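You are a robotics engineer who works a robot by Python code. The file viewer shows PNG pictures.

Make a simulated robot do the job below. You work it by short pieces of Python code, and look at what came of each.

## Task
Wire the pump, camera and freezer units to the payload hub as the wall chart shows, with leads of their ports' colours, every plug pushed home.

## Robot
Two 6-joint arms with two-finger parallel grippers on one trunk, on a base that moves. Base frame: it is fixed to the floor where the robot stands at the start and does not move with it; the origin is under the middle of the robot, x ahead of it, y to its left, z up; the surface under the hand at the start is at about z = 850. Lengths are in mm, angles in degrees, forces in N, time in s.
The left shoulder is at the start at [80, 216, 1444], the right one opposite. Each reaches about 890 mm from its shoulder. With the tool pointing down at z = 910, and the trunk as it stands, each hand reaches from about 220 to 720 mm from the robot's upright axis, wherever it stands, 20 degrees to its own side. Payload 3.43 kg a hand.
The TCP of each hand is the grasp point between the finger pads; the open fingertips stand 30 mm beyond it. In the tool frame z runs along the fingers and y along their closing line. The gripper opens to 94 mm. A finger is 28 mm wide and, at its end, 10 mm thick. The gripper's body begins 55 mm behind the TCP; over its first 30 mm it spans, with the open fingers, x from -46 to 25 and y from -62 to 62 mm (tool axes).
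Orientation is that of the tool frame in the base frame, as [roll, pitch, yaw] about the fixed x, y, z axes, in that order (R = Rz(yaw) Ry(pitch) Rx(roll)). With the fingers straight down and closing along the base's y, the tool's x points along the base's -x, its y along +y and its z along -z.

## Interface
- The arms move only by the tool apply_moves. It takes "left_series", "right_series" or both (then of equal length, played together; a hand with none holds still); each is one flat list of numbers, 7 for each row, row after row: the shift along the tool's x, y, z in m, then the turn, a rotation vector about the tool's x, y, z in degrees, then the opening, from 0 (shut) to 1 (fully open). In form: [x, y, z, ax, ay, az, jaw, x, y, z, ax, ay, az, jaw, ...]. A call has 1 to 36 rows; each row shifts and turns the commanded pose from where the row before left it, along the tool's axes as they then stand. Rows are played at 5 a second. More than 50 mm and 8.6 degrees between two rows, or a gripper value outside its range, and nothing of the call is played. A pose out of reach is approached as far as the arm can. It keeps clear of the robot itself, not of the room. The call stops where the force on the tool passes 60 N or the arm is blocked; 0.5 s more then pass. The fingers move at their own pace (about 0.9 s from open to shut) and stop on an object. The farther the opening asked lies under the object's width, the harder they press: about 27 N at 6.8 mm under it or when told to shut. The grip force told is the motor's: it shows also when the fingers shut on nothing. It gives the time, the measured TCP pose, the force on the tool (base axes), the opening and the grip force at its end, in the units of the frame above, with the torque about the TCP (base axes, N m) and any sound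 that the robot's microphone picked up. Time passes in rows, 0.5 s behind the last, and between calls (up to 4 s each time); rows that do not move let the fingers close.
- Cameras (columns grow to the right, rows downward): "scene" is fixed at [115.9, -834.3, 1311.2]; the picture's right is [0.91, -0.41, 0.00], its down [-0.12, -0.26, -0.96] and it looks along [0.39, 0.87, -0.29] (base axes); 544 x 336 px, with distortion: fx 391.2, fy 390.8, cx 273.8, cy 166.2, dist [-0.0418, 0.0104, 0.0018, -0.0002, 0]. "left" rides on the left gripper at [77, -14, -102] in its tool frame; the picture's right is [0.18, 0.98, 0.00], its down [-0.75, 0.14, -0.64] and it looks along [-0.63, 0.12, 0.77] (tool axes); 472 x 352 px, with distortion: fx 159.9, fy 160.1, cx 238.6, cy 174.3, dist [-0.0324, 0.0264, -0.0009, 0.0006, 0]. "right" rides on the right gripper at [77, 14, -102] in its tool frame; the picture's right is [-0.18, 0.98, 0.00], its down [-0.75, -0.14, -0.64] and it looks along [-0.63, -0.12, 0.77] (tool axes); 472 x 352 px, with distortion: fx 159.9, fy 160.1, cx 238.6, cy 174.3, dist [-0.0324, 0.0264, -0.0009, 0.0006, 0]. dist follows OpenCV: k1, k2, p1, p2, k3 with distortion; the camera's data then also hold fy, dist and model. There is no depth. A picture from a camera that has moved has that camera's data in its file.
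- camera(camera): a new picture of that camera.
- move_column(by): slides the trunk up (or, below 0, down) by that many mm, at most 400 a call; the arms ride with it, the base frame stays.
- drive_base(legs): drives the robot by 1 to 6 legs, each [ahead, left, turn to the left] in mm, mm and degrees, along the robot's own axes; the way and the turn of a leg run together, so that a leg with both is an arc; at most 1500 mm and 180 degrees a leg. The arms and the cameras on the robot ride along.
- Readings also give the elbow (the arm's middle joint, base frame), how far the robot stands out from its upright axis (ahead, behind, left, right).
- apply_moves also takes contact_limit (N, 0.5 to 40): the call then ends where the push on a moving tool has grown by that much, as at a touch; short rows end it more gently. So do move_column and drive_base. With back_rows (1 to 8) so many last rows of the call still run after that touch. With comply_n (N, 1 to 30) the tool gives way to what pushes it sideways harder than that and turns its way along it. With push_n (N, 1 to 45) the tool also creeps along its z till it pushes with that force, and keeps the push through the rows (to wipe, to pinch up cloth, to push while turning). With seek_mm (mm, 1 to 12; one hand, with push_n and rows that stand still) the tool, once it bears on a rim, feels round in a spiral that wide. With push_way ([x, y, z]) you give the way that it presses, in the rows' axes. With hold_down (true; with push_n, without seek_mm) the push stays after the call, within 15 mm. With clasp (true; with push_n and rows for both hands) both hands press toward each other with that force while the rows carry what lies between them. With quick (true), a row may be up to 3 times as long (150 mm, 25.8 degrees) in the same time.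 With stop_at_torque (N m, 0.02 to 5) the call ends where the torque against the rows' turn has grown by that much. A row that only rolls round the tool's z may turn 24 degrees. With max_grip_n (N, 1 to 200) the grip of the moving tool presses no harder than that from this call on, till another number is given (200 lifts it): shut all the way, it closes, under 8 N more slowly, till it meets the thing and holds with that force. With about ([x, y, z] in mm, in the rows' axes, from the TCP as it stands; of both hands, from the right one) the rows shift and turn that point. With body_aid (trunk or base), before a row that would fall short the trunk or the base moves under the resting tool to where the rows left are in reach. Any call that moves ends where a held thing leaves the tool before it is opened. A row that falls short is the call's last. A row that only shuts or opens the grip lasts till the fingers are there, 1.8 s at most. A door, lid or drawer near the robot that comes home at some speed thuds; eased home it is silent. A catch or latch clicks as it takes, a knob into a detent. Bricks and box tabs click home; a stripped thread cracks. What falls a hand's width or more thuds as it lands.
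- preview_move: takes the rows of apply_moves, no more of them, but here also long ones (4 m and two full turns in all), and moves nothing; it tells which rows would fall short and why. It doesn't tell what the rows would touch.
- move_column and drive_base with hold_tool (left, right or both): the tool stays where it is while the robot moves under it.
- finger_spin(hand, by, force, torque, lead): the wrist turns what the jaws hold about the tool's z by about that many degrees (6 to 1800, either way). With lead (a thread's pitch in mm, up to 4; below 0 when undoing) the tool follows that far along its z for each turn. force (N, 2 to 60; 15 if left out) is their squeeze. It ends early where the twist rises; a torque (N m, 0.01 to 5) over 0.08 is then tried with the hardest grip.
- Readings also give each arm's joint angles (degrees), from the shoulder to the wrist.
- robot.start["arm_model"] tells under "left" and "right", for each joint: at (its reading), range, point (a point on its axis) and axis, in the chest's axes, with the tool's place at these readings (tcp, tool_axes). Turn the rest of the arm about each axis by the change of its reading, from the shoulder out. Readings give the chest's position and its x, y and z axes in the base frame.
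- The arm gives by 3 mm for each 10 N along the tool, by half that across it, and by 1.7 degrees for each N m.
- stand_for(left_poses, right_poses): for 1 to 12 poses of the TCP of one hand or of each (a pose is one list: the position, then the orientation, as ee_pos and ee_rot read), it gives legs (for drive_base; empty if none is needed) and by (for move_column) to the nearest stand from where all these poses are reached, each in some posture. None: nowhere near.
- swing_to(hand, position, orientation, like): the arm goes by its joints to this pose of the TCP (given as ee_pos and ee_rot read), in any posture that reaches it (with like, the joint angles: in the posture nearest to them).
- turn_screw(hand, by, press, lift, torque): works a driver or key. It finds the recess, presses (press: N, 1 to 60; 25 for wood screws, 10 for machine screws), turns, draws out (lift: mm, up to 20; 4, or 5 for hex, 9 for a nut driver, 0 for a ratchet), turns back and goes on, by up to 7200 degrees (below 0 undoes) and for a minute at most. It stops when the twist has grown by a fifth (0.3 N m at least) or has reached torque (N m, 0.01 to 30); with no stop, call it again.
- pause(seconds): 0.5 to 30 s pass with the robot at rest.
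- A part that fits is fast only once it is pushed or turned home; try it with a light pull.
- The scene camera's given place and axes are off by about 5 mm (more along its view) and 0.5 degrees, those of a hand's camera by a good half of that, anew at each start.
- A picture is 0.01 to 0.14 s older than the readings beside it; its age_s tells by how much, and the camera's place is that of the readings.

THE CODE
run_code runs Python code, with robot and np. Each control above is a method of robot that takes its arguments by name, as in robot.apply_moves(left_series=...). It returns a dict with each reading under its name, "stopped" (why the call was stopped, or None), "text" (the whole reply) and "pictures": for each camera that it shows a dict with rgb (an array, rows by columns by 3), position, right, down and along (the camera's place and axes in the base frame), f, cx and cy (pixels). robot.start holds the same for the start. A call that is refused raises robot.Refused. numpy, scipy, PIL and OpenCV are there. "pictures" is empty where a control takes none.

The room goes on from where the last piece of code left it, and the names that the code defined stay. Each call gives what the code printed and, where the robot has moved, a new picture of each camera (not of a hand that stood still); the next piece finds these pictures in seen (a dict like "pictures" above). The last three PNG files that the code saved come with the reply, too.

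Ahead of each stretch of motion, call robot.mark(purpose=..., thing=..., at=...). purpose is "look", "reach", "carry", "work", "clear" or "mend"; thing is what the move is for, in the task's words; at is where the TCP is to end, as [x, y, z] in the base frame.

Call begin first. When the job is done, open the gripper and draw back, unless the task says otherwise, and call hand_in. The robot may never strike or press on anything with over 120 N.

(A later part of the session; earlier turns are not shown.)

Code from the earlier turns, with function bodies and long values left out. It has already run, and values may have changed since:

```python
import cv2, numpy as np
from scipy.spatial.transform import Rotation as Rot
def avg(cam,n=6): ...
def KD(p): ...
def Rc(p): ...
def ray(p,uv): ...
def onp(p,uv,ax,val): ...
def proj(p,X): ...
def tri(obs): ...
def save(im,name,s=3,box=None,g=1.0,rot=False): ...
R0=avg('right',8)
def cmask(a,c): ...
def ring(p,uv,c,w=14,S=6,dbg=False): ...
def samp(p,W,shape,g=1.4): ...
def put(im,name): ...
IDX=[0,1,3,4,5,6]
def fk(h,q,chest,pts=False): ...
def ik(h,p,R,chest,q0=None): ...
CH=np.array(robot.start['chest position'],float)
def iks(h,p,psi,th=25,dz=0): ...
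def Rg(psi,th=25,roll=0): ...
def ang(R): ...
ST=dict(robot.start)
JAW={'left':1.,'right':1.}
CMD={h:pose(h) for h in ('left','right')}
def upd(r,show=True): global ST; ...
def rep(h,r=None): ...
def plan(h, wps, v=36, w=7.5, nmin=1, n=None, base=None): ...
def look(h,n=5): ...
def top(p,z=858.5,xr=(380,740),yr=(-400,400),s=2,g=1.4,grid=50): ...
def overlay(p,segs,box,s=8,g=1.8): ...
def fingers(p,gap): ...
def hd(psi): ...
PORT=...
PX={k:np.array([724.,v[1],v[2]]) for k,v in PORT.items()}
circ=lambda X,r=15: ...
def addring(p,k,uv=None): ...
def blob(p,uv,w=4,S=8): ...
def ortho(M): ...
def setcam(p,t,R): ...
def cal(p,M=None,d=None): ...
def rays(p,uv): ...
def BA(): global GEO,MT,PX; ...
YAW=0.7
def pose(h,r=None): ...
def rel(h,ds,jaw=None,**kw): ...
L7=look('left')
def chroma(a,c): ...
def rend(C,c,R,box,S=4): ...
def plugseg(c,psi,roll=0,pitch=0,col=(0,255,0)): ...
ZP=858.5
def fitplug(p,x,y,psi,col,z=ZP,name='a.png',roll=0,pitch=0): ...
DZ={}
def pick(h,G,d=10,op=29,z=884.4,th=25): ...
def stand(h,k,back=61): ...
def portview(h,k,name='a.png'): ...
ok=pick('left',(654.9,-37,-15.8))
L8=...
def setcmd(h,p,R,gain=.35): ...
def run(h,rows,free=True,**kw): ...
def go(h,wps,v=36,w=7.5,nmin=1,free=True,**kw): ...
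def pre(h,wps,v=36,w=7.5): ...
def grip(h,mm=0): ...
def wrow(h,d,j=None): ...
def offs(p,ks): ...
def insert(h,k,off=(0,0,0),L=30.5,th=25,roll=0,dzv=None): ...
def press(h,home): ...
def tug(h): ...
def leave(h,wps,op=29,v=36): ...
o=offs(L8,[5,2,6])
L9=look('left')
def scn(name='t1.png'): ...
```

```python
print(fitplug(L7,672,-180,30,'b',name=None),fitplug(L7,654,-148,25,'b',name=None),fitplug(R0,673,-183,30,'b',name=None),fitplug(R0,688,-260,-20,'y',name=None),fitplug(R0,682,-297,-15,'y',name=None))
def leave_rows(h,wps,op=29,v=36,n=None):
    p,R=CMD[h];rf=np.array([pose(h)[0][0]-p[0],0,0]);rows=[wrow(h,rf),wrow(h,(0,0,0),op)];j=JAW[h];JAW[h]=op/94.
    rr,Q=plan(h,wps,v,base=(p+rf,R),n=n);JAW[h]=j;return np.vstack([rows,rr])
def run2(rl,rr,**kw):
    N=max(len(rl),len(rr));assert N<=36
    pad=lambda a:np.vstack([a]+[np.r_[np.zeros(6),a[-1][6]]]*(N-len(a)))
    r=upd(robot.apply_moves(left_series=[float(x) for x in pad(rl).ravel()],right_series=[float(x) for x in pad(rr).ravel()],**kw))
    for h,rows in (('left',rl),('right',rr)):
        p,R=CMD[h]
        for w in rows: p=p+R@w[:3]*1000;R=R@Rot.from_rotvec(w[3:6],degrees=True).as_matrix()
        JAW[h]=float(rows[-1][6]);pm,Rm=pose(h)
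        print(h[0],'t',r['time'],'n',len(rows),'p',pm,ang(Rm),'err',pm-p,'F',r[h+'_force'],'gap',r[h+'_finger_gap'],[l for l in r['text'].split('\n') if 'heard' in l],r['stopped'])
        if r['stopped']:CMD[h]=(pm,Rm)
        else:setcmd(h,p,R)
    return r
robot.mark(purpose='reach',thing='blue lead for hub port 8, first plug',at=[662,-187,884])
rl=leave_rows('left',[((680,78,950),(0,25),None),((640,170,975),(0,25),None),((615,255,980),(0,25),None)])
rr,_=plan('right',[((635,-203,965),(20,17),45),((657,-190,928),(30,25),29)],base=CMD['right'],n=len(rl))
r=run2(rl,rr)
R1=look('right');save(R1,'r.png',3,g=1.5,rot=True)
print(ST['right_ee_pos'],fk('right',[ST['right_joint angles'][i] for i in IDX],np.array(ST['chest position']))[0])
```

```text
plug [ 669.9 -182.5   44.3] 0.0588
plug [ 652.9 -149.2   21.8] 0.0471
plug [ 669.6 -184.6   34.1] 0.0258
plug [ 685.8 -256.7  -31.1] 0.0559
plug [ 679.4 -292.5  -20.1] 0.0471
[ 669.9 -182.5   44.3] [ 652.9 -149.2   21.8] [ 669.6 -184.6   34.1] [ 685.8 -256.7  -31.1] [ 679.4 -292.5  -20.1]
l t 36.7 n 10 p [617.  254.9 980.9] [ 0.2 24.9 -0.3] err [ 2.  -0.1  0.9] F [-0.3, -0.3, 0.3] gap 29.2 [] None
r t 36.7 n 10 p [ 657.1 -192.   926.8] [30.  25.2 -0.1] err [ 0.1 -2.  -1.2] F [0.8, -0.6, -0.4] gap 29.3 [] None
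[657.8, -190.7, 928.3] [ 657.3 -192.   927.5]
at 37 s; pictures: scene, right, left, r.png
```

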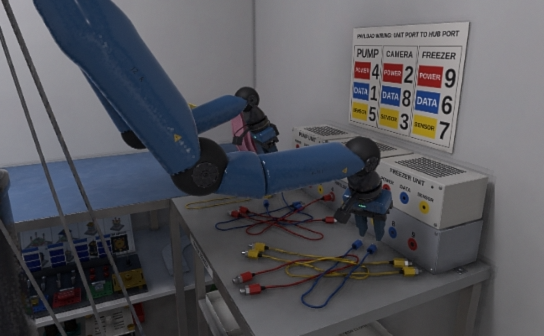

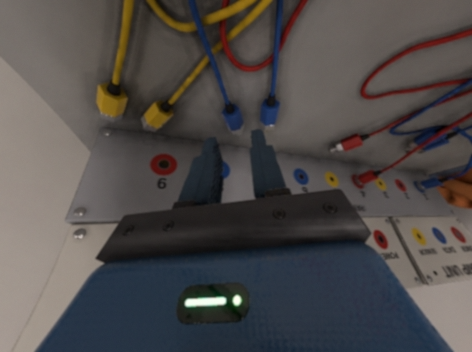

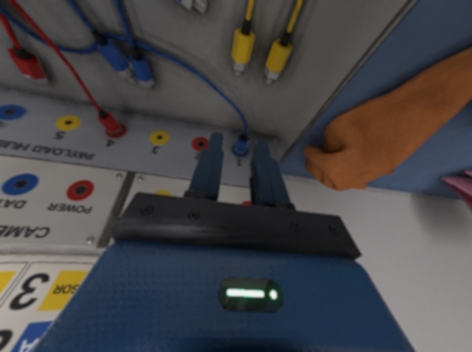

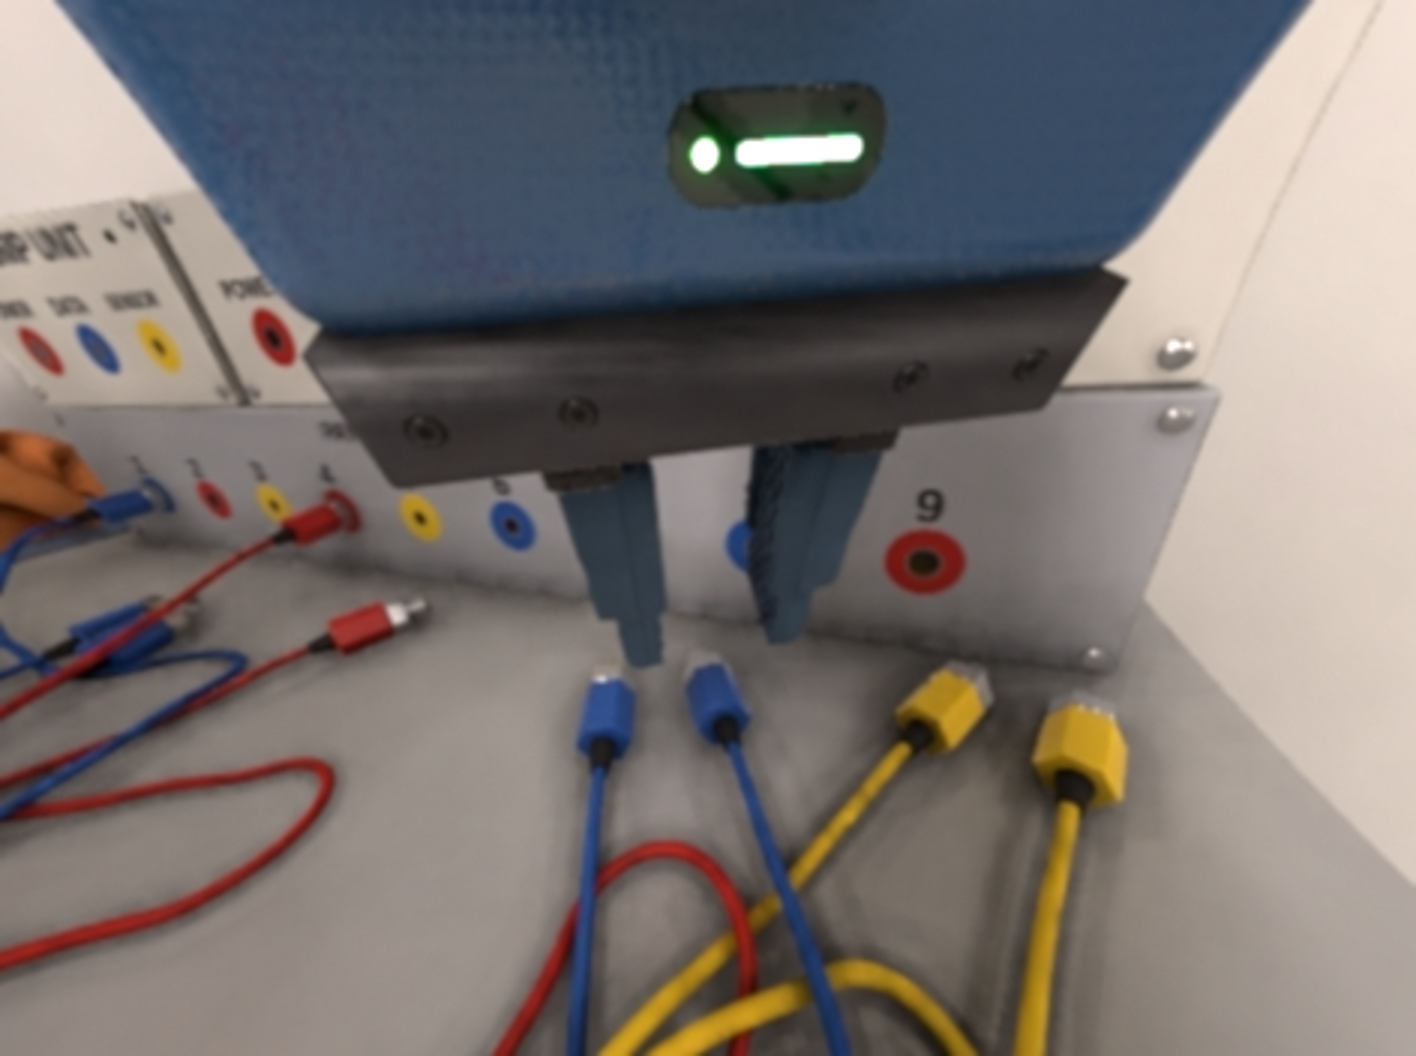

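```python
LOG=[]
def upd(r,show=True):
    global ST
    ST=dict(ST);ST.update({k:v for k,v in r.items() if k!='pictures'});LOG.append(ST);return r
for k in (9,6,5,2,'CP','PS','PD','PP'):
    c=proj(cal(R1),circ(PX[k]));addring(R1,k,c.mean(0))
for k in (5,6,7,2,'CS','PP'):
    c=proj(cal(L8),circ(PX[k]));addring(L8,k,c.mean(0))
BA()
G=fitplug(R1,670,-183,38,'b');fitplug(R1,653,-149,22,'b',name=None);fitplug(R1,686,-257,-28,'y',name='b.png');fitplug(R1,680,-293,-18,'y',name=None)
```

```text
9 [163.2 164.3] [-5.1 -1.4] [21.1 26.5]
6 [300.5 176.3] [-2.5 -1.3] [12.4 18.1]
5 [331.3 179.1] [-2.  -1.2] [10.1 16.7]
2 [400.2 185.1] [-1.5 -1.1] [ 7.1 15.5]
CP [380.1 239. ] [-2.3 -0.7] [11.  21.5]
PS [418.4 236.2] [-1.9 -0.9] [ 8.5 20.2]
PD [438.7 235.2] [-2.  -0.9] [ 7.7 20.4]
PP [457.7 234.6] [-2.2 -0.9] [ 7.2 21.6]
5 [177.8 164.8] [-2.  -0.4] [20.4 24.4]
6 [119.5 156.6] [-1.6 -0.1] [20.1 28.2]
7 [ 53.  147.2] [-1.2  0.2] [20.4 36.1]
2 [328.7 186. ] [-3.3 -1. ] [16.2 22.3]
CS [ 80.  253.6] [-0.6 -1.2] [29.4 45.9]
PP [416.5 279.5] [-7.4 -3.3] [19.  36.9]
scene 0 1 [-0.2  0.1] 16.5 | scene 0 2 [-0.  -0.1] 15.8 | scene 0 3 [-0.   0.1] 14.9 | scene 0 6 [-0.1  0. ] 14.9 | scene 0 8 [0.2 0.3] 14.3 | scene 0 9 [-0.2  0.2] 14.5 | scene 0 FD [ 0.3 -0.2] 14.0 | scene 0 FS [-0.1 -0.3] 13.8 | right 1 9 [-0.3  0.1] 14.2 | right 1 8 [0.2 0.1] 13.6 | right 1 5 [ 0. -0.] 13.9 | right 1 4 [ 0.1 -0. ] 14.3 | right 1 CS [ 0.  -0.1] 13.7 | left 2 7 [ 0.1 -0. ] 13.7 | left 2 6 [-0.1  0.1] 13.8 | left 2 5 [-0.6 -0. ] 13.5 | left 2 CD [0.1 0.1] 13.4 | left 3 1 [-0.4 -0.1] 14.0 | left 3 2 [-0.1 -0. ] 13.9 | left 3 3 [0.1 0.2] 13.7 | left 3 PS [ 0. -0.] 13.8 | left 4 2 [ 0. -0.] 13.7 | left 4 3 [-0.1  0. ] 13.7 | left 4 4 [0. 0.] 13.8 | left 5 3 [0. 0.] 13.9 | left 6 3 [0. 0.] 13.8 | left 7 2 [ 0. -0.]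 14.0 | left 7 3 [-0.1 -0. ] 13.8 | left 7 4 [0.2 0. ] 13.8 | left 7 7 [-0.1 -0. ] 13.6 | left 7 8 [0.2 0.1] 13.5 | left 7 9 [-0.3 -0.1] 13.9 | left 7 PS [0. 0.] 13.8 | left 7 FD [ 0.2 -0. ] 13.3 | left 7 FS [-0.1 -0.1] 13.5 | right 8 9 [0. 0.] 13.7 | right 8 6 [-0.2 -0.1] 13.9 | right 8 5 [-0.1 -0.1] 13.8 | right 8 2 [ 0.1 -0. ] 15.2 | right 8 CP [-0.2  0. ] 14.2 | right 8 PS [ 0.2 -0.1] 14.0 | right 8 PD [ 0.1 -0. ] 14.4 | right 8 PP [-0.3  0.1] 15.1 | left 9 5 [ 0. -0.] 13.7 | left 9 6 [-0.2 -0. ] 13.7 | left 9 7 [ 0.1 -0. ] 13.7 | left 9 2 [ 0.1 -0.1] 14.0 | left 9 CS [-0.  0.] 13.7 | left 9 PP [-0.1  0.1] 13.8 | 
cost 37.58682613080388 272
[[2.87, 0.24, -0.02, -0.22, -0.41, -0.01], [-2.43, 2.17, 2.57, -0.07, -0.23, -0.07], [-0.08, -0.78, 2.69, -0.24, -0.13, -0.48]]
[726.88, 726.95, -0.77, 10.23, 65.0, 891.2, 989.2, 10.42, 220.16, 60.22, 13.91, 24.67, 21.73, 39.46, -64.27, 13.8, 0.95, 29.75]
[0.45, 0.46, 0.08, 0.36, 0.11, 0.79, 0.77, 0.39, 0.44, 0.21, 0.1, 0.74, 0.28, 0.5, 0.87, 0.56, 0.32, 0.71]
[[ 0.   0.  -0.   0.   0.   0. ]
 [ 0.2 -0.2 -0.1 -0.  -0.  -0. ]
 [-0.1  0.4 -0.2  0.   0.   0. ]
 [-0.6 -0.4 -0.2  0.   0.   0. ]
 [-0.   0.1 -0.1  0.   0.  -0. ]
 [ 0.1 -0.2 -0.1  0.   0.  -0. ]
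 [-0.  -0.  -0.1  0.   0.   0. ]
 [ 0.3 -0.4  0.3 -0.  -0.   0. ]
 [-1.3  0.9  0.5  0.  -0.   0. ]
 [ 0.4  0.1  0.1 -0.  -0.  -0. ]]
plug [ 671.4 -185.4   33.7] 0.0407
plug [ 653.5 -151.1   24. ] 0.0328
plug [ 687.4 -257.   -30.7] 0.0367
plug [ 681.5 -293.4  -20.7] 0.0465
at 37 s; pictures: a.png, b.png
```

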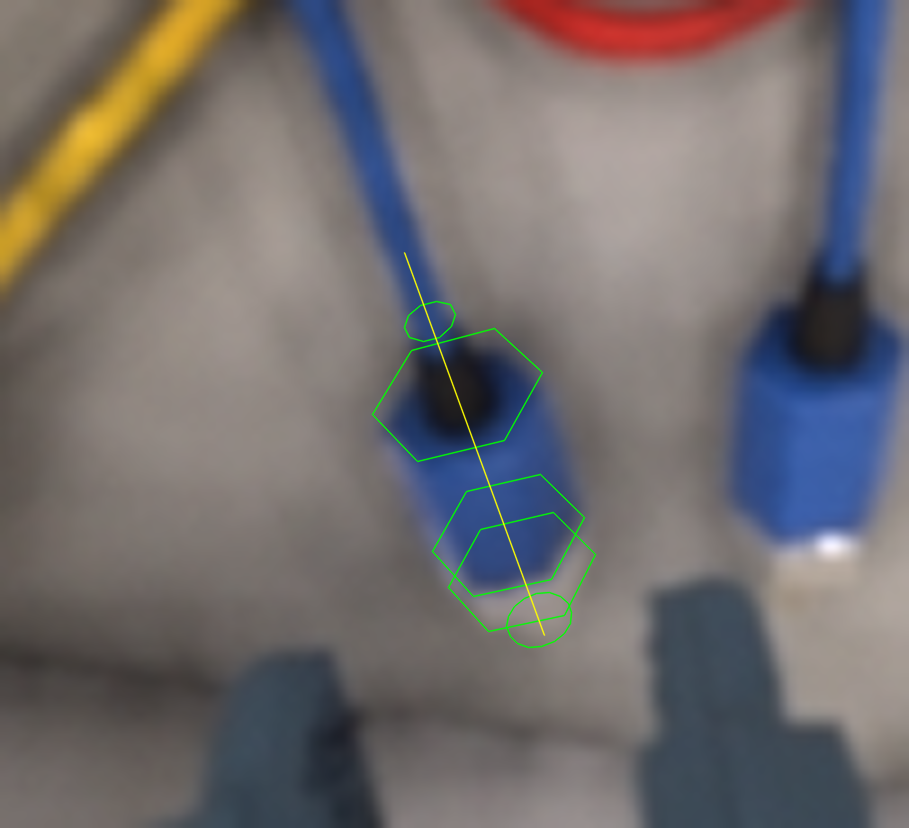

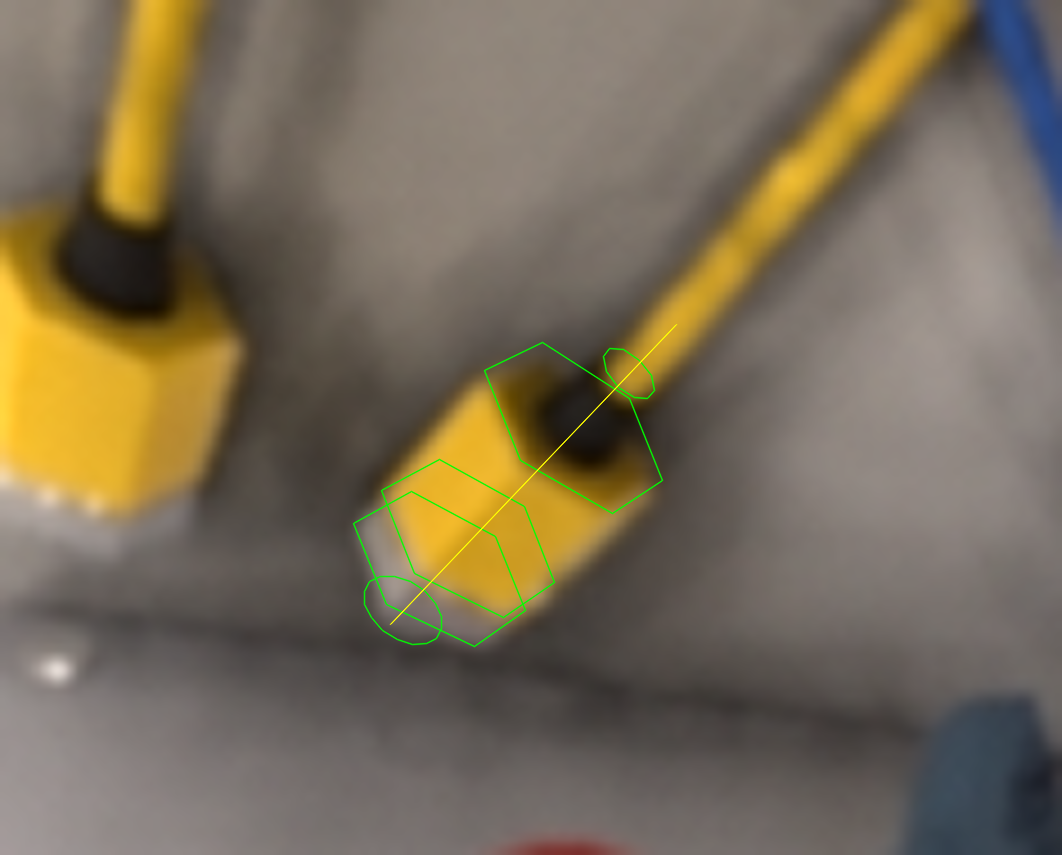

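```python
YAW=0.75
ok=pick('right',G)
if ok:
    robot.mark(purpose='carry',thing='blue lead, plug for hub port 8',at=list(stand('right',8,31)))
    r=go('right',[((663,-190,902),(26,25),None),(stand('right',8),(YAW,25),None)],v=22)
    R2=portview('right',8);o=offs(R2,[9,6]);print(o)
print([np.round(np.array(s['right_ee_pos'])-fk('right',[s['right_joint angles'][i] for i in IDX],np.array(s['chest position']))[0],1).tolist() for s in LOG])
```

```text
r t 37.9 n 4 p [ 662.8 -190.3  884.5] [33.4 25.   0.3] err [-0.4  0.6  0.1] F [0.4, -0.8, 0.1] gap 29.3  
r t 38.6 n 1 p [ 662.8 -189.8  883.9] [33.9 24.9  0.3] err [-0.2  1.  -0.5] F [0.1, 0.1, 0.6] gap 18.3  
  dz 25.7
r t 40.3 n 6 p [ 668.8 -185.8  916.4] [ 0.7 25.1 -0.2] err [ 0.4 -0.2 -0.5] F [0.5, -0.3, -1.1] gap 18.3  
  ring 9 [-3.51, -1.31] 10.6
  ring 6 [-1.41, -0.12] 13.7
[ 0.  -2.5 -0.7]
[[0.1, 0.6, 0.0], [-0.6, 0.3, -0.2], [-1.0, -0.4, -0.5]]
at 40 s; pictures: scene, right, a.png
```

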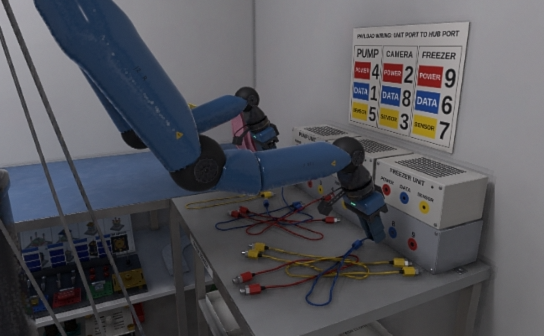

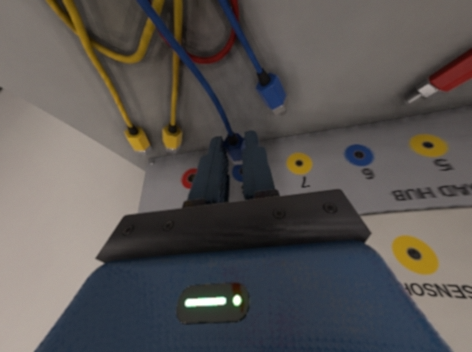

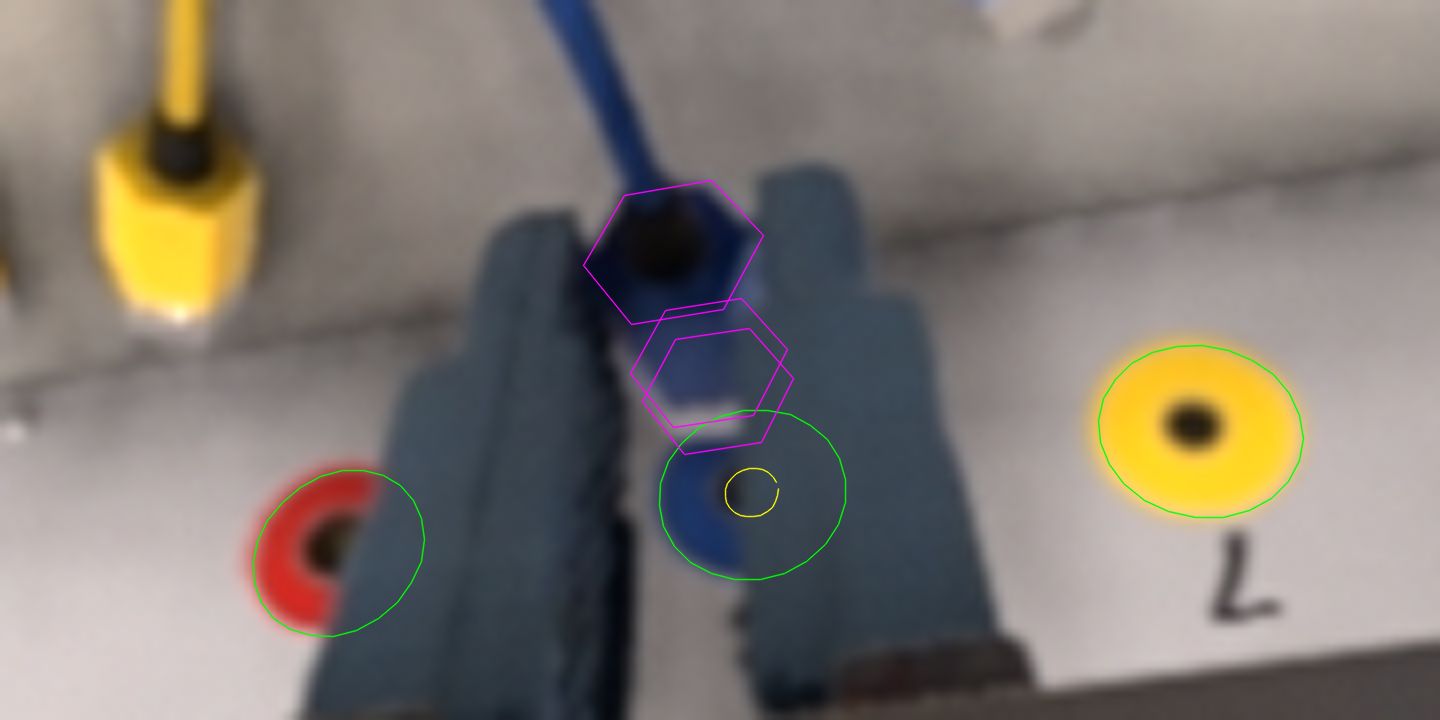

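```python
o=offs(R2,[7]);o[1]+=.3
print(insert('right',8,o,L=30))
R3=look('right');save(R3,'r.png',3,g=1.5,rot=True)
```

```text
ring 7 [-0.66, -0.32] 13.6
r t 41.2 n 3 p [ 685.8 -186.5  916.9] [ 0.8 25.1 -0.3] err [ 0.5 -0.8  0.4] F [-0.1, 0.0, 0.1] gap 18.3  
r t 42.7 n 6 p [ 692.3 -185.4  917.7] [ 0.8 25.  -0.3] err [-2.6  0.2  1.1] F [-3.2, -0.2, 1.3] gap 18.3  
r t 44.3 n 7 p [ 700.4 -185.6  917.3] [ 0.6 24.7  0. ] err [-5.9 -0.1  0.8] F [-11.0, -2.3, 3.4] gap 18.3 ['heard: snap'] 
  depth vs home 1.1
r t 45.3 n 4 p [ 700.4 -185.7  916.5] [ 0.7 25.6  0.2] err [ 4.5 -0.1 -0.1] F [7.9, -0.9, -1.0] gap 18.3  
  pull 7.9 moved 0.0
True
at 45 s; pictures: scene, right, r.png
```

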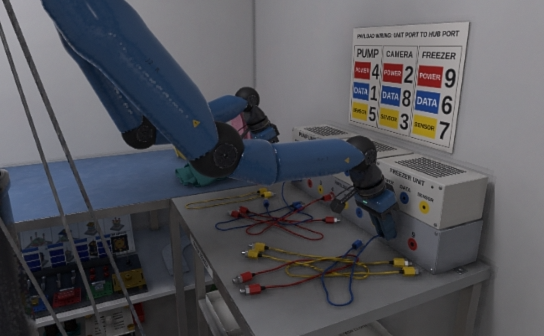

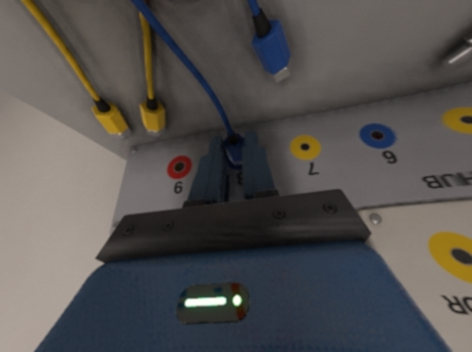

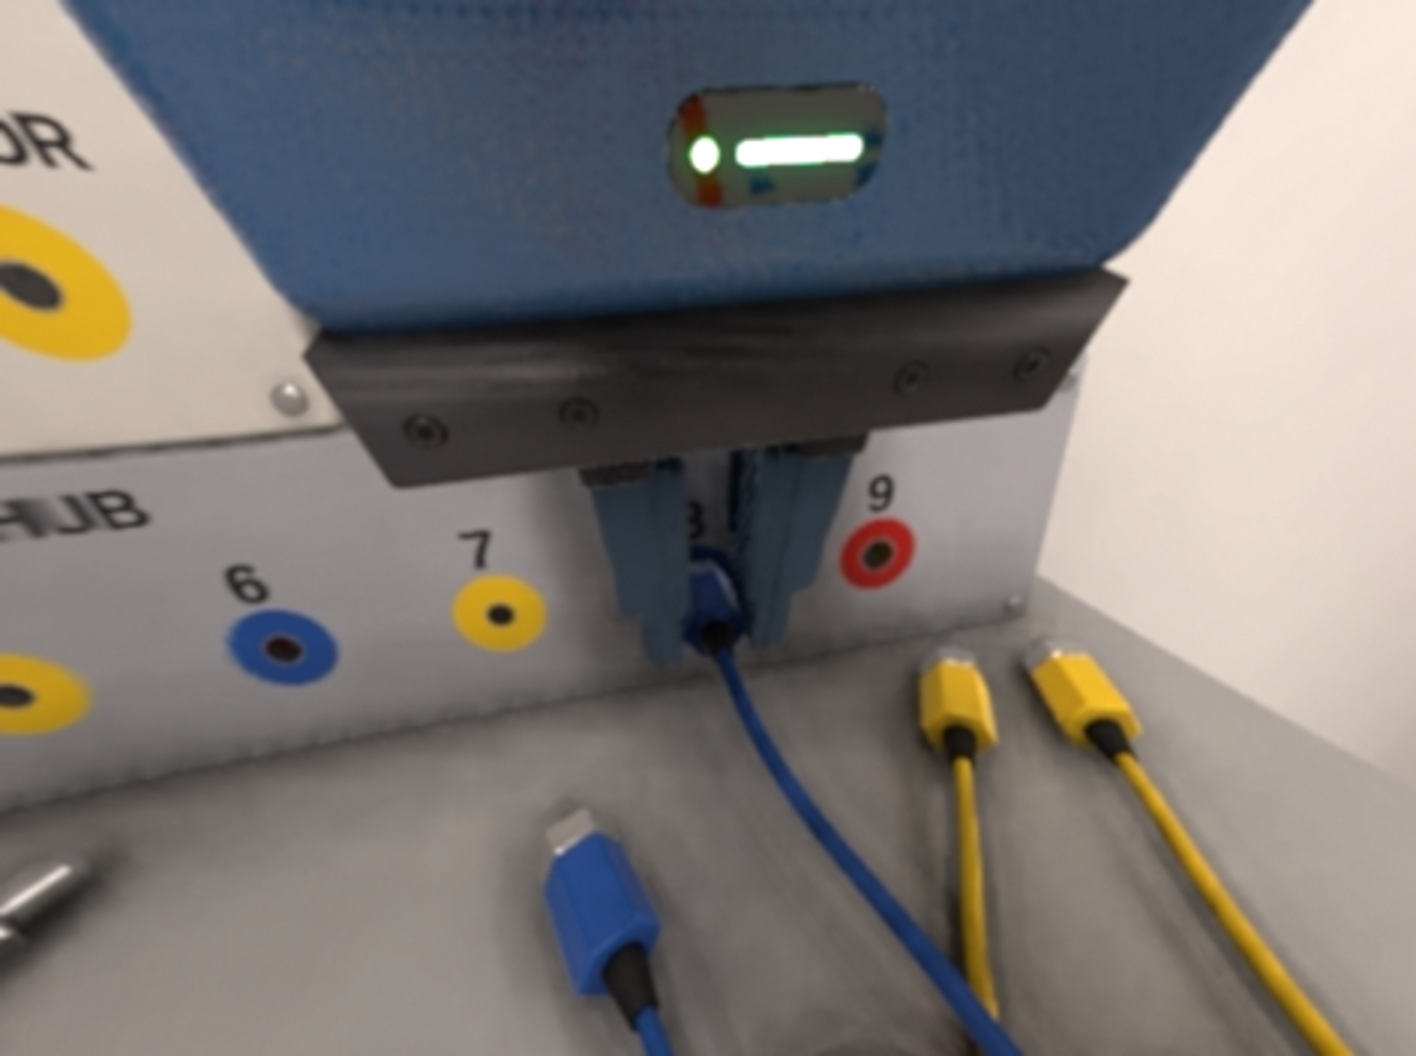

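```python
robot.mark(purpose='reach',thing='yellow lead for hub port 7, first plug',at=[679,-252,884])
r=leave('right',[((684,-188,944),(-2,25),None),((676,-228,944),(-20,25),None),((675,-250,926),(-30,25),26)])
R4=look('right');save(R4,'r.png',3,g=1.5,rot=True)
G=fitplug(R4,687,-257,-30,'y');G2=fitplug(R4,681,-293,-20,'y',name=None)
```

```text
r t 47.9 n 8 p [ 672.7 -249.7  926.5] [-29.9  24.9  -0.1] err [-2.3  0.3  0.5] F [0.7, -0.4, 0.1] gap 26.1  
plug [ 685.9 -254.8  -30.7] 0.0375
plug [ 677.9 -289.9  -19.4] 0.0547
at 48 s; pictures: scene, right, r.png, a.png
```

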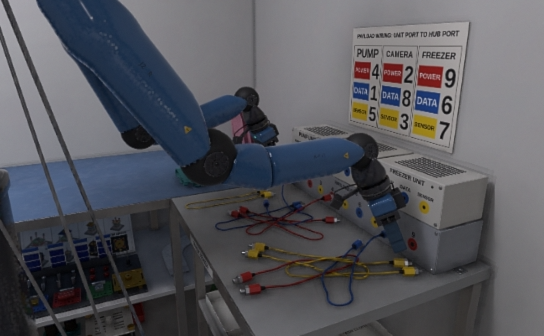

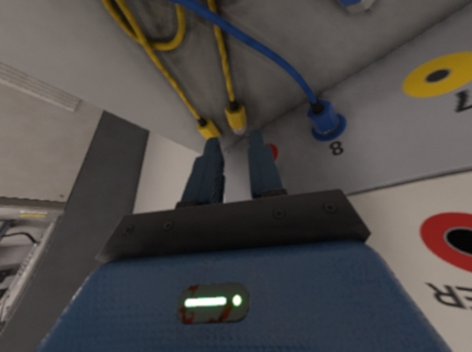

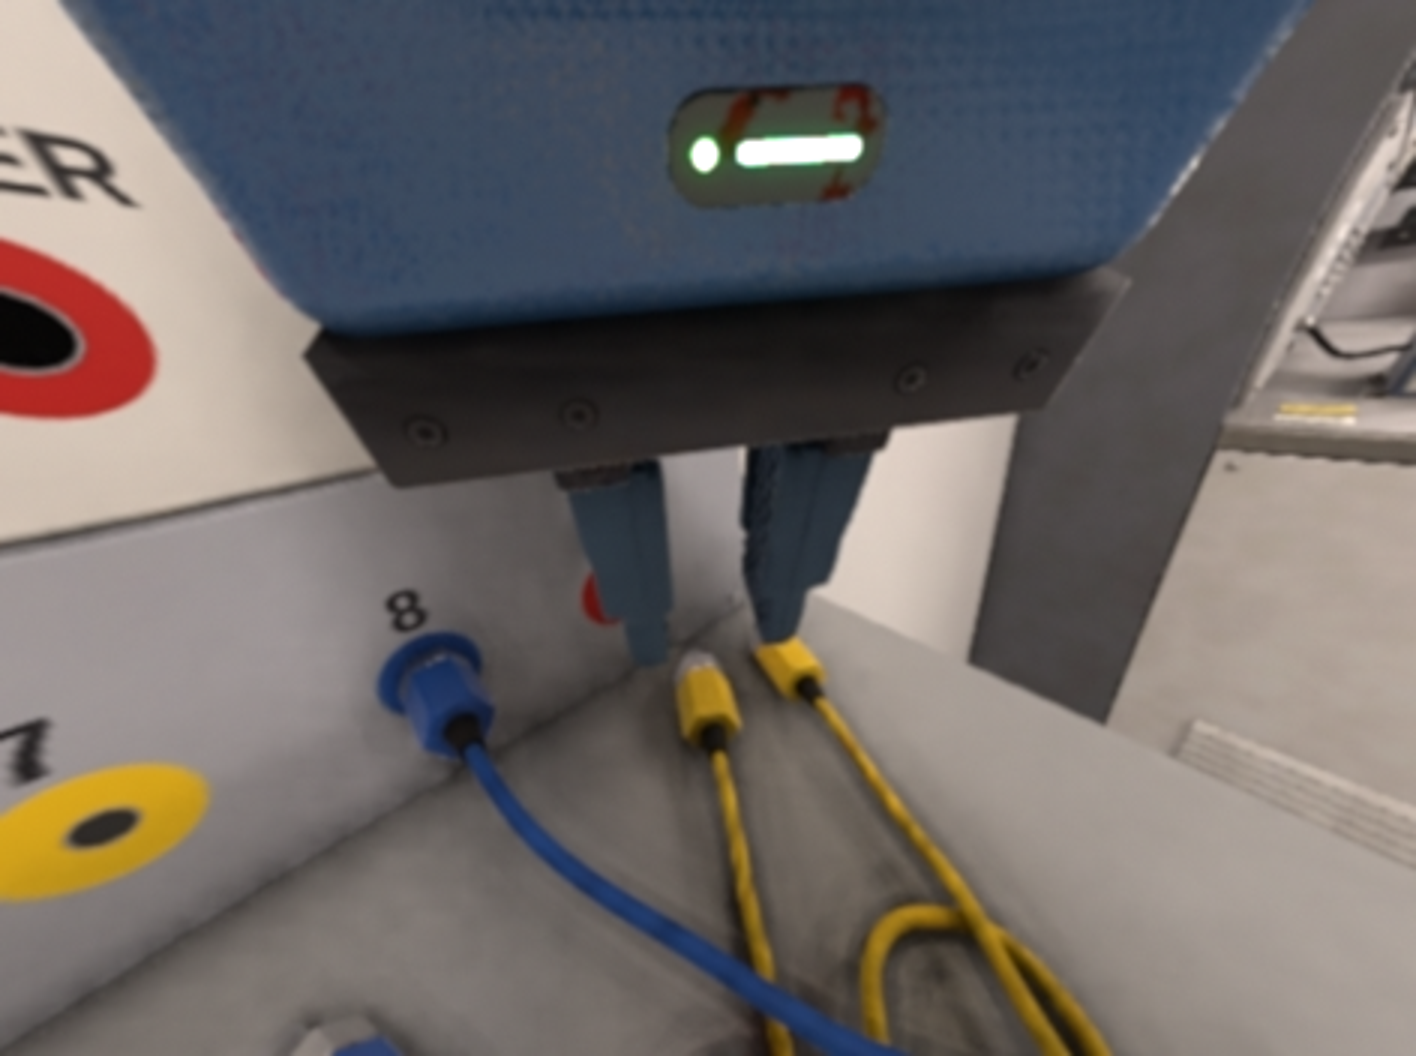

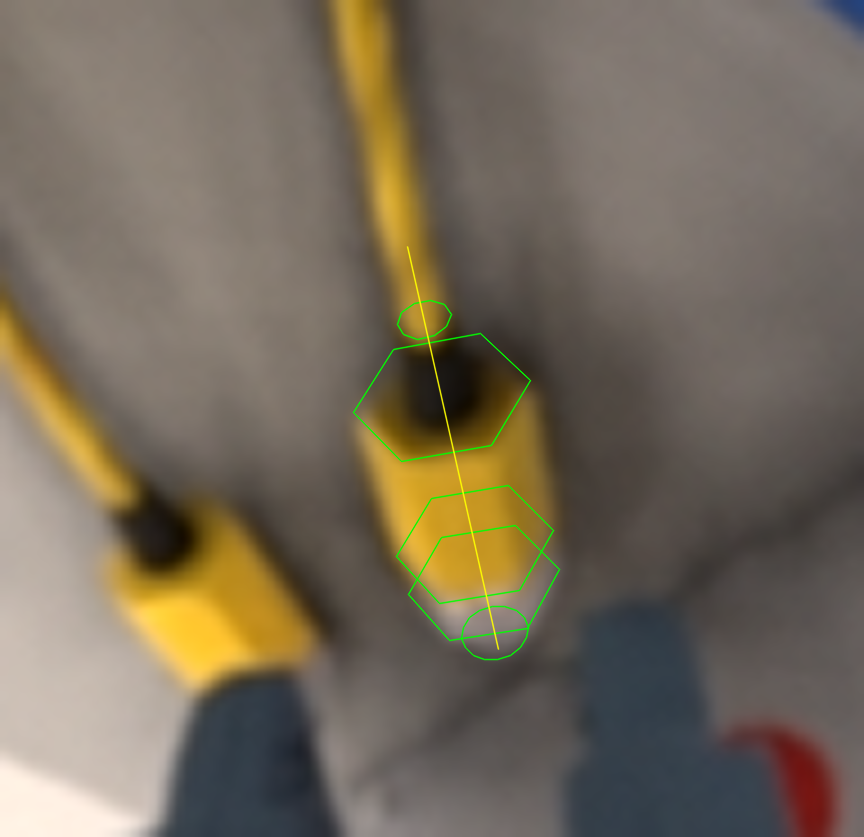

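```python
ok=pick('right',G+[.3,.5,0],op=26)
if ok:
    robot.mark(purpose='carry',thing='yellow lead, plug for hub port 7',at=list(stand('right',7,31)))
    r=go('right',[((664,-243,915),(-22,25),None),((645,-195,936),(-5,25),None),((638,-122,928),(2,25),None),(stand('right',7),(YAW,25),None)],v=28)
    R5=portview('right',7);o=offs(R5,[6,5]);print(o)
```

```text
r t 49.2 n 4 p [ 677.9 -249.7  884.3] [-30.5  24.9  -0.2] err [ 0.3 -0.5 -0.1] F [0.7, 0.5, 0.8] gap 26.1  
r t 49.9 n 1 p [ 677.9 -249.9  883.6] [-30.8  24.8   0.1] err [ 0.1 -0.5 -0.8] F [-0.5, 0.7, -0.4] gap 18.0  
  dz 25.4
r t 52.3 n 9 p [ 667.3 -120.2  917.2] [ 0.7 25.3  0.1] err [-0.2  0.4  0.5] F [0.2, -1.1, -0.3] gap 18.0  
  ring 6 [-0.4, 0.11] 13.7
  ring 5 [-0.43, 0.1] 13.8
[ 0.  -0.4  0.1]
at 52 s; pictures: scene, right, a.png
```

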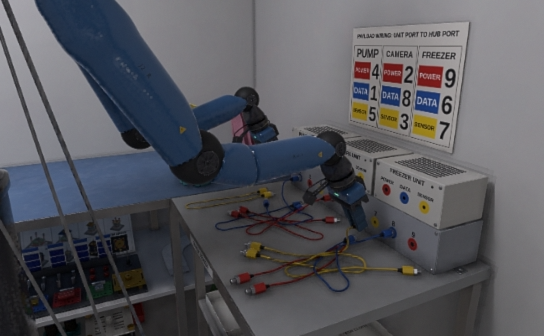

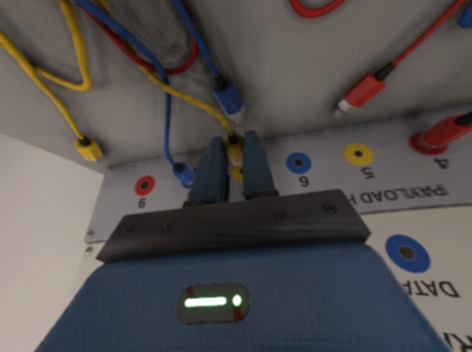

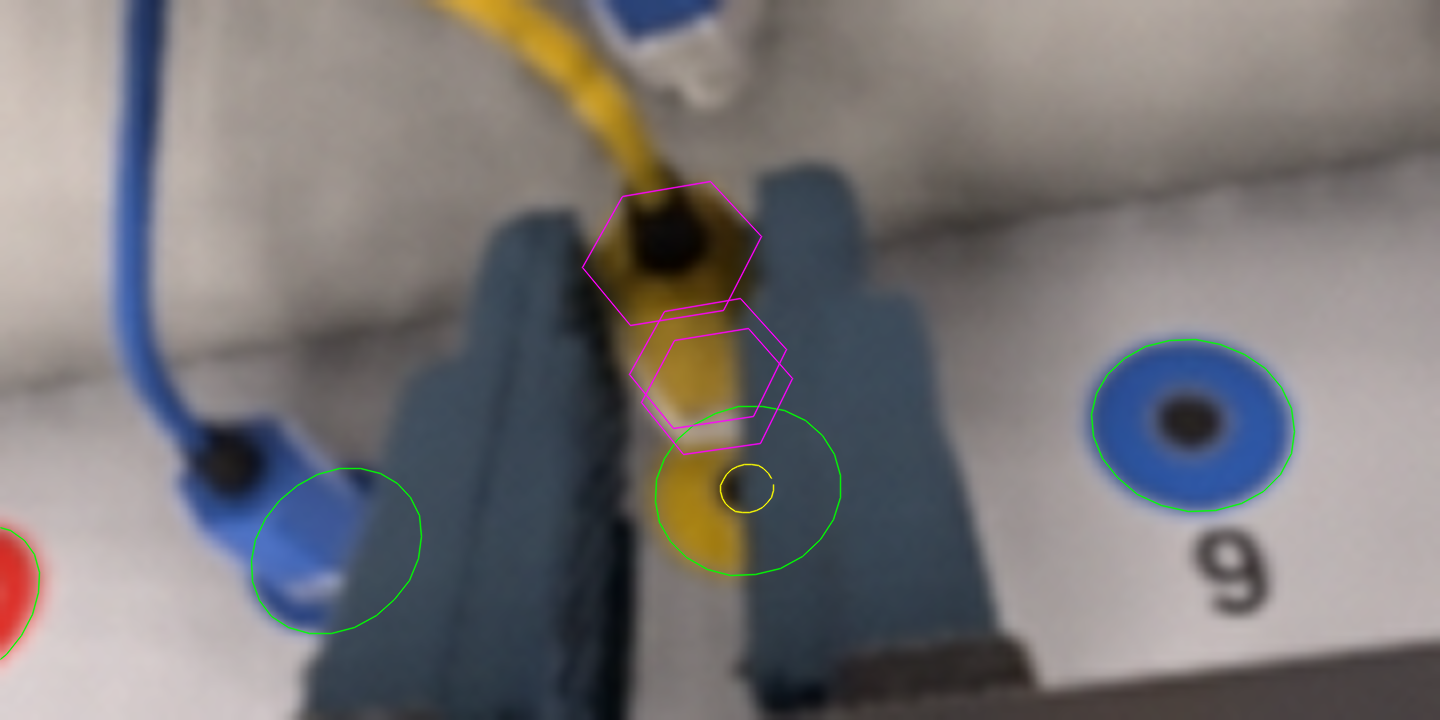

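```python
print(insert('right',7,o,L=30))
R6=look('right');save(R6,'r.png',3,g=1.5,rot=True);S3=scn()
```

```text
r t 53.4 n 3 p [ 685.4 -120.7  916.6] [ 0.7 25.2  0. ] err [ 0.9  0.  -0.1] F [-0.5, -0.8, -0.7] gap 18.0  
r t 55.0 n 6 p [ 691.1 -120.5  916.8] [ 0.9 24.8  0.1] err [-2.9  0.1  0.1] F [-4.1, 0.5, 0.1] gap 18.0  
r t 56.9 n 7 p [ 698.6 -120.   917.8] [ 0.8 24.2  0. ] err [-6.9  0.5  1.1] F [-14.0, 0.6, 1.1] gap 18.0 ['heard: snap'] 
  depth vs home 0.1
r t 57.9 n 4 p [ 697.1 -119.3  916.7] [ 0.8 25.2  0.1] err [ 3.   1.3 -0. ] F [5.0, 0.4, -1.1] gap 18.0  
  pull 5.0 moved -1.5
True
at 58 s; pictures: scene, right, r.png, t1.png
```

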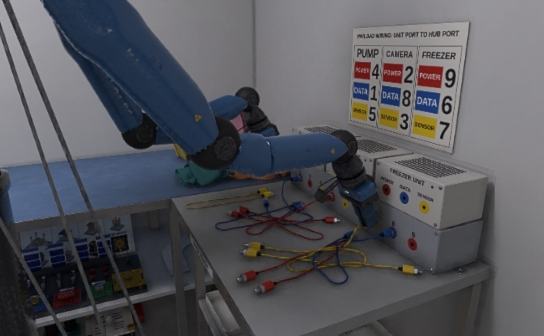

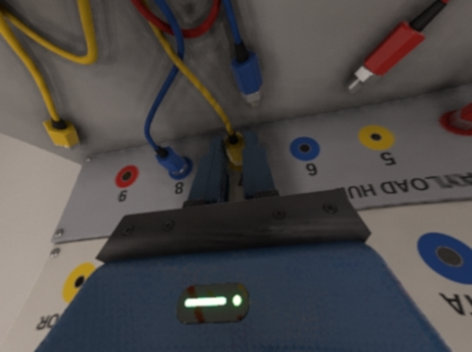

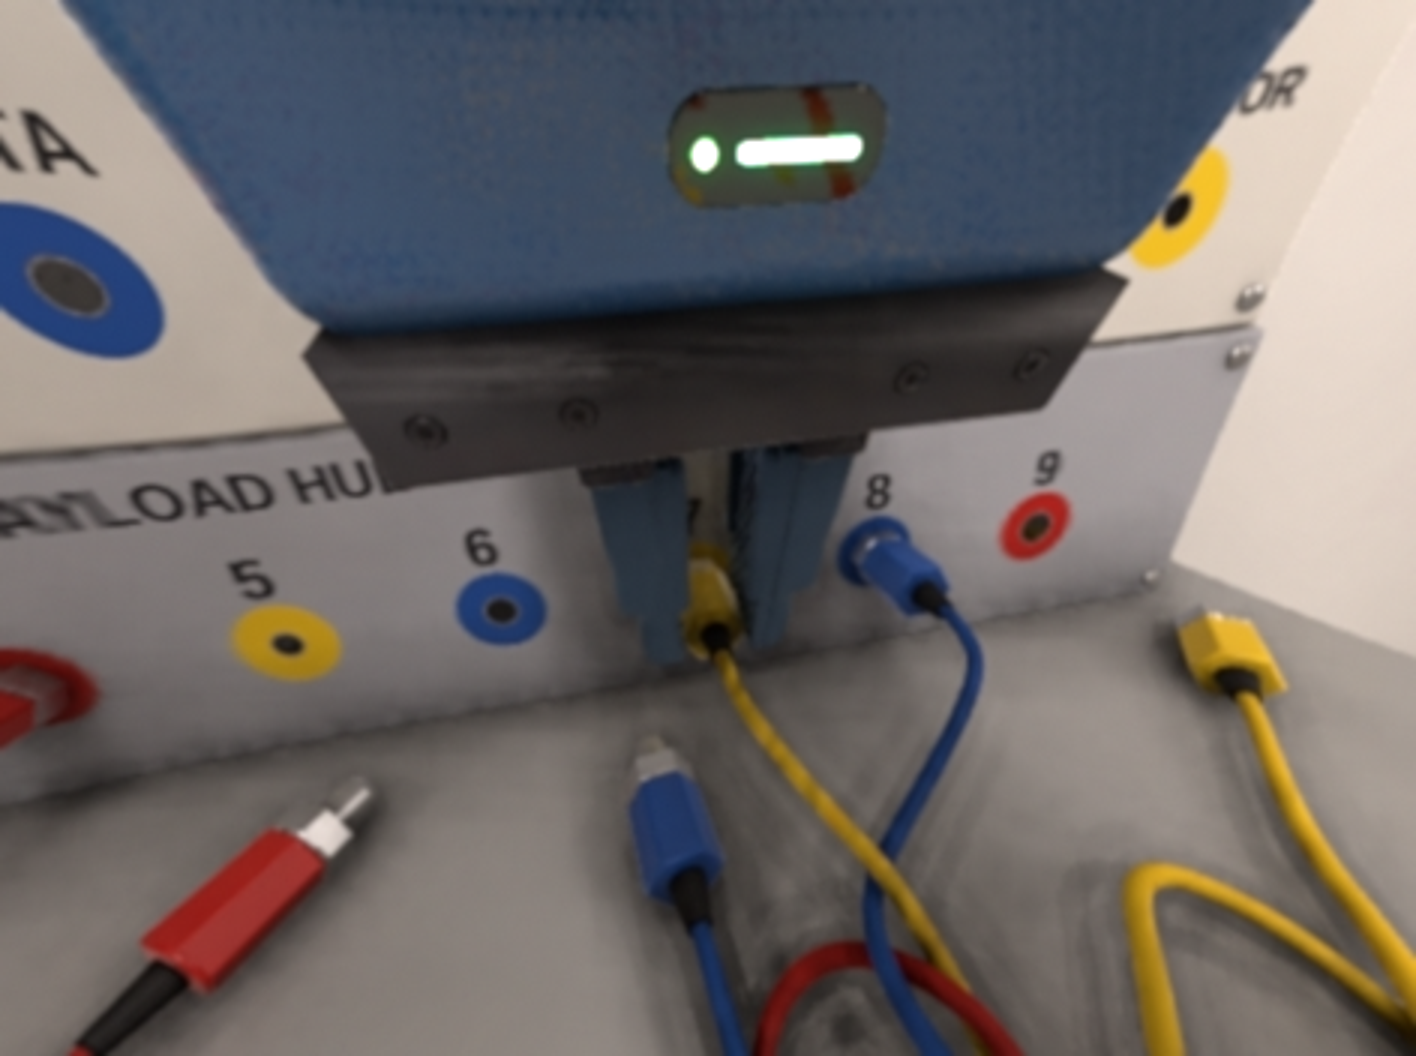

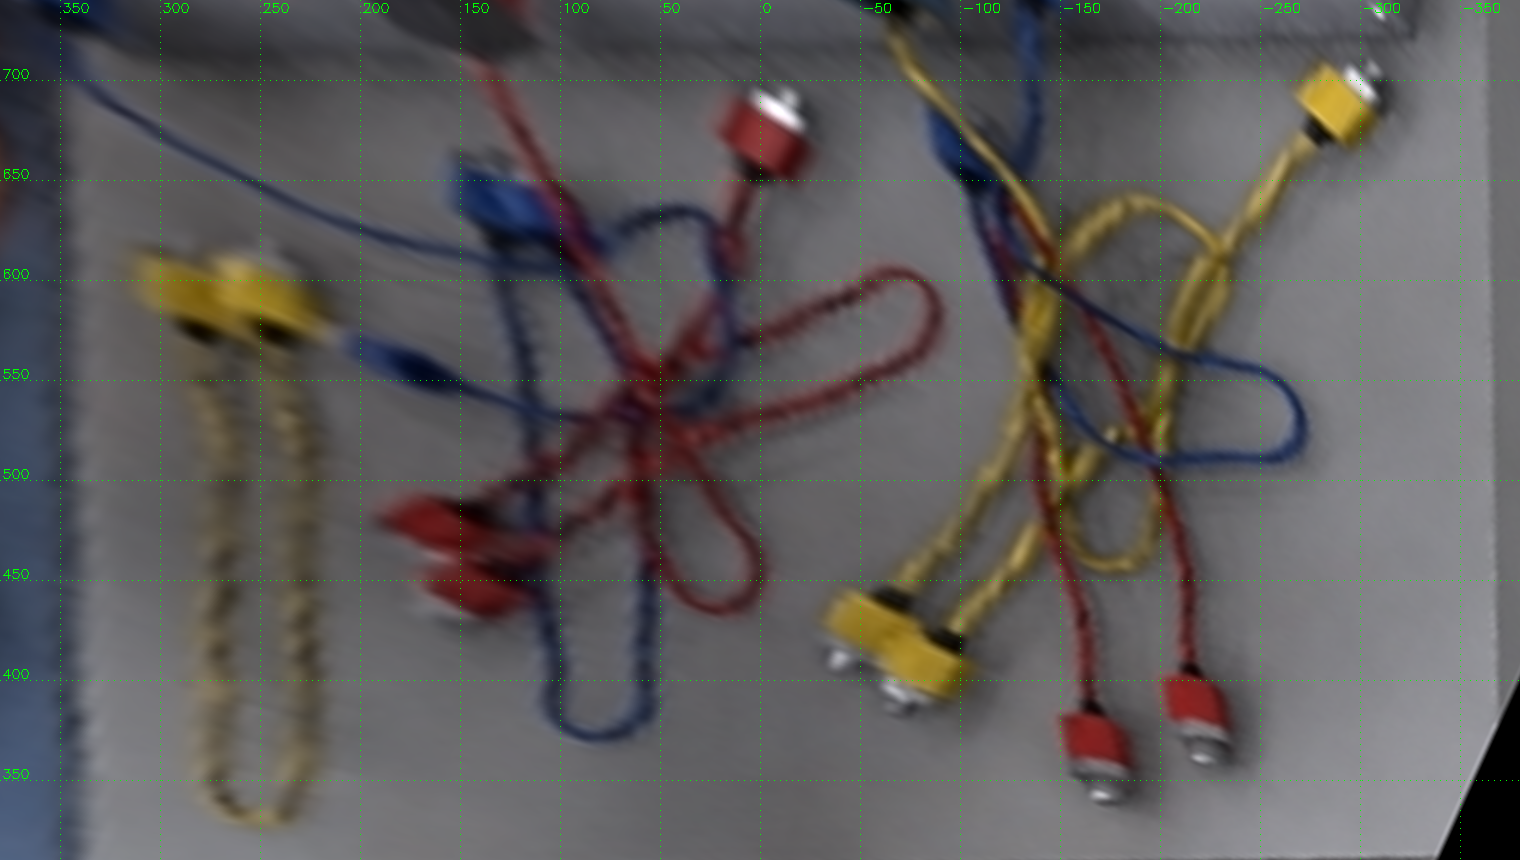

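```python
Ga=fitplug(S3,386,-218,-167,'r',name='a.png');Gb=fitplug(S3,367,-168,-170,'r',name='b.png')
print(fitplug(R6,660,-108,15,'b',name=None),fitplug(R6,686,-287,-35,'y',name=None))
for dz in (0,30,60):
    for G in (Ga,Gb):
        c=np.array([G[0],G[1],0])-10*hd(G[2])
        for z in (884,925):
            q,e=ik('right',c+[0,0,z],Rg(G[2]),CH+[0,0,dz],[0,0,90,0,-110,160]);print(dz,z,q.round(0),round(e,1))
c=np.array([Ga[0],Ga[1],0])-10*hd(Ga[2])
W=[((675,-122,950),(-3,25),None),((560,-190,965),(-80,25),None),((c[0]+8,c[1]+2,922),(Ga[2],25),32)]
pre('right',W)
```

```text
plug [ 387.1 -217.9 -173. ] 0.0257
plug [ 368.3 -168.4 -172.4] 0.0267
plug [ 662.7 -100.9    9.6] 0.0357
plug [ 684.7 -283.7  -42.9] 0.0461
[ 662.7 -100.9    9.6] [ 684.7 -283.7  -42.9]
0 884 [  -1.    7.   86.   -3. -115.  172.] 12.1
0 925 [  -1.    4.   95.   -3. -115.  172.] 39.2
0 884 [  -6.    4.   89.    0. -115.  172.] 31.4
0 925 [  -6.    1.   98.    0. -115.  172.] 49.7
30 884 [  -1.    8.   79.   -3. -112.  172.] 5.5
30 925 [  -1.    6.   88.   -3. -115.  172.] 19.4
30 884 [  -6.    6.   82.    1. -113.  172.] 28.2
30 925 [  -6.    3.   91.    0. -115.  172.] 35.4
60 884 [  -1.    9.   73.   -2. -106.  172.] 6.3
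60 925 [  -1.    8.   82.   -3. -114.  172.] 5.2
60 884 [  -6.    7.   76.    1. -107.  172.] 28.0
60 925 [  -6.    5.   85.    0. -115.  172.] 28.3
26 right hand would fall short: row 17, 18, 19, 20, 21, 22, 23, 24, 25 (row 17: joint 5 at its end (1 is at the shoulder); short by 4.0 mm and 2.0 degrees; no clear posture reaches the last pose from here; it does with the base 0.0 mm ahead and 300.0 to the left; it does with the tool turned by [22.0, -19.0, -9.0] degrees about the base axes; with body_aid the robot looks for a place from which the rows are in reach)
at 58 s; pictures: scene, a.png, b.png
```

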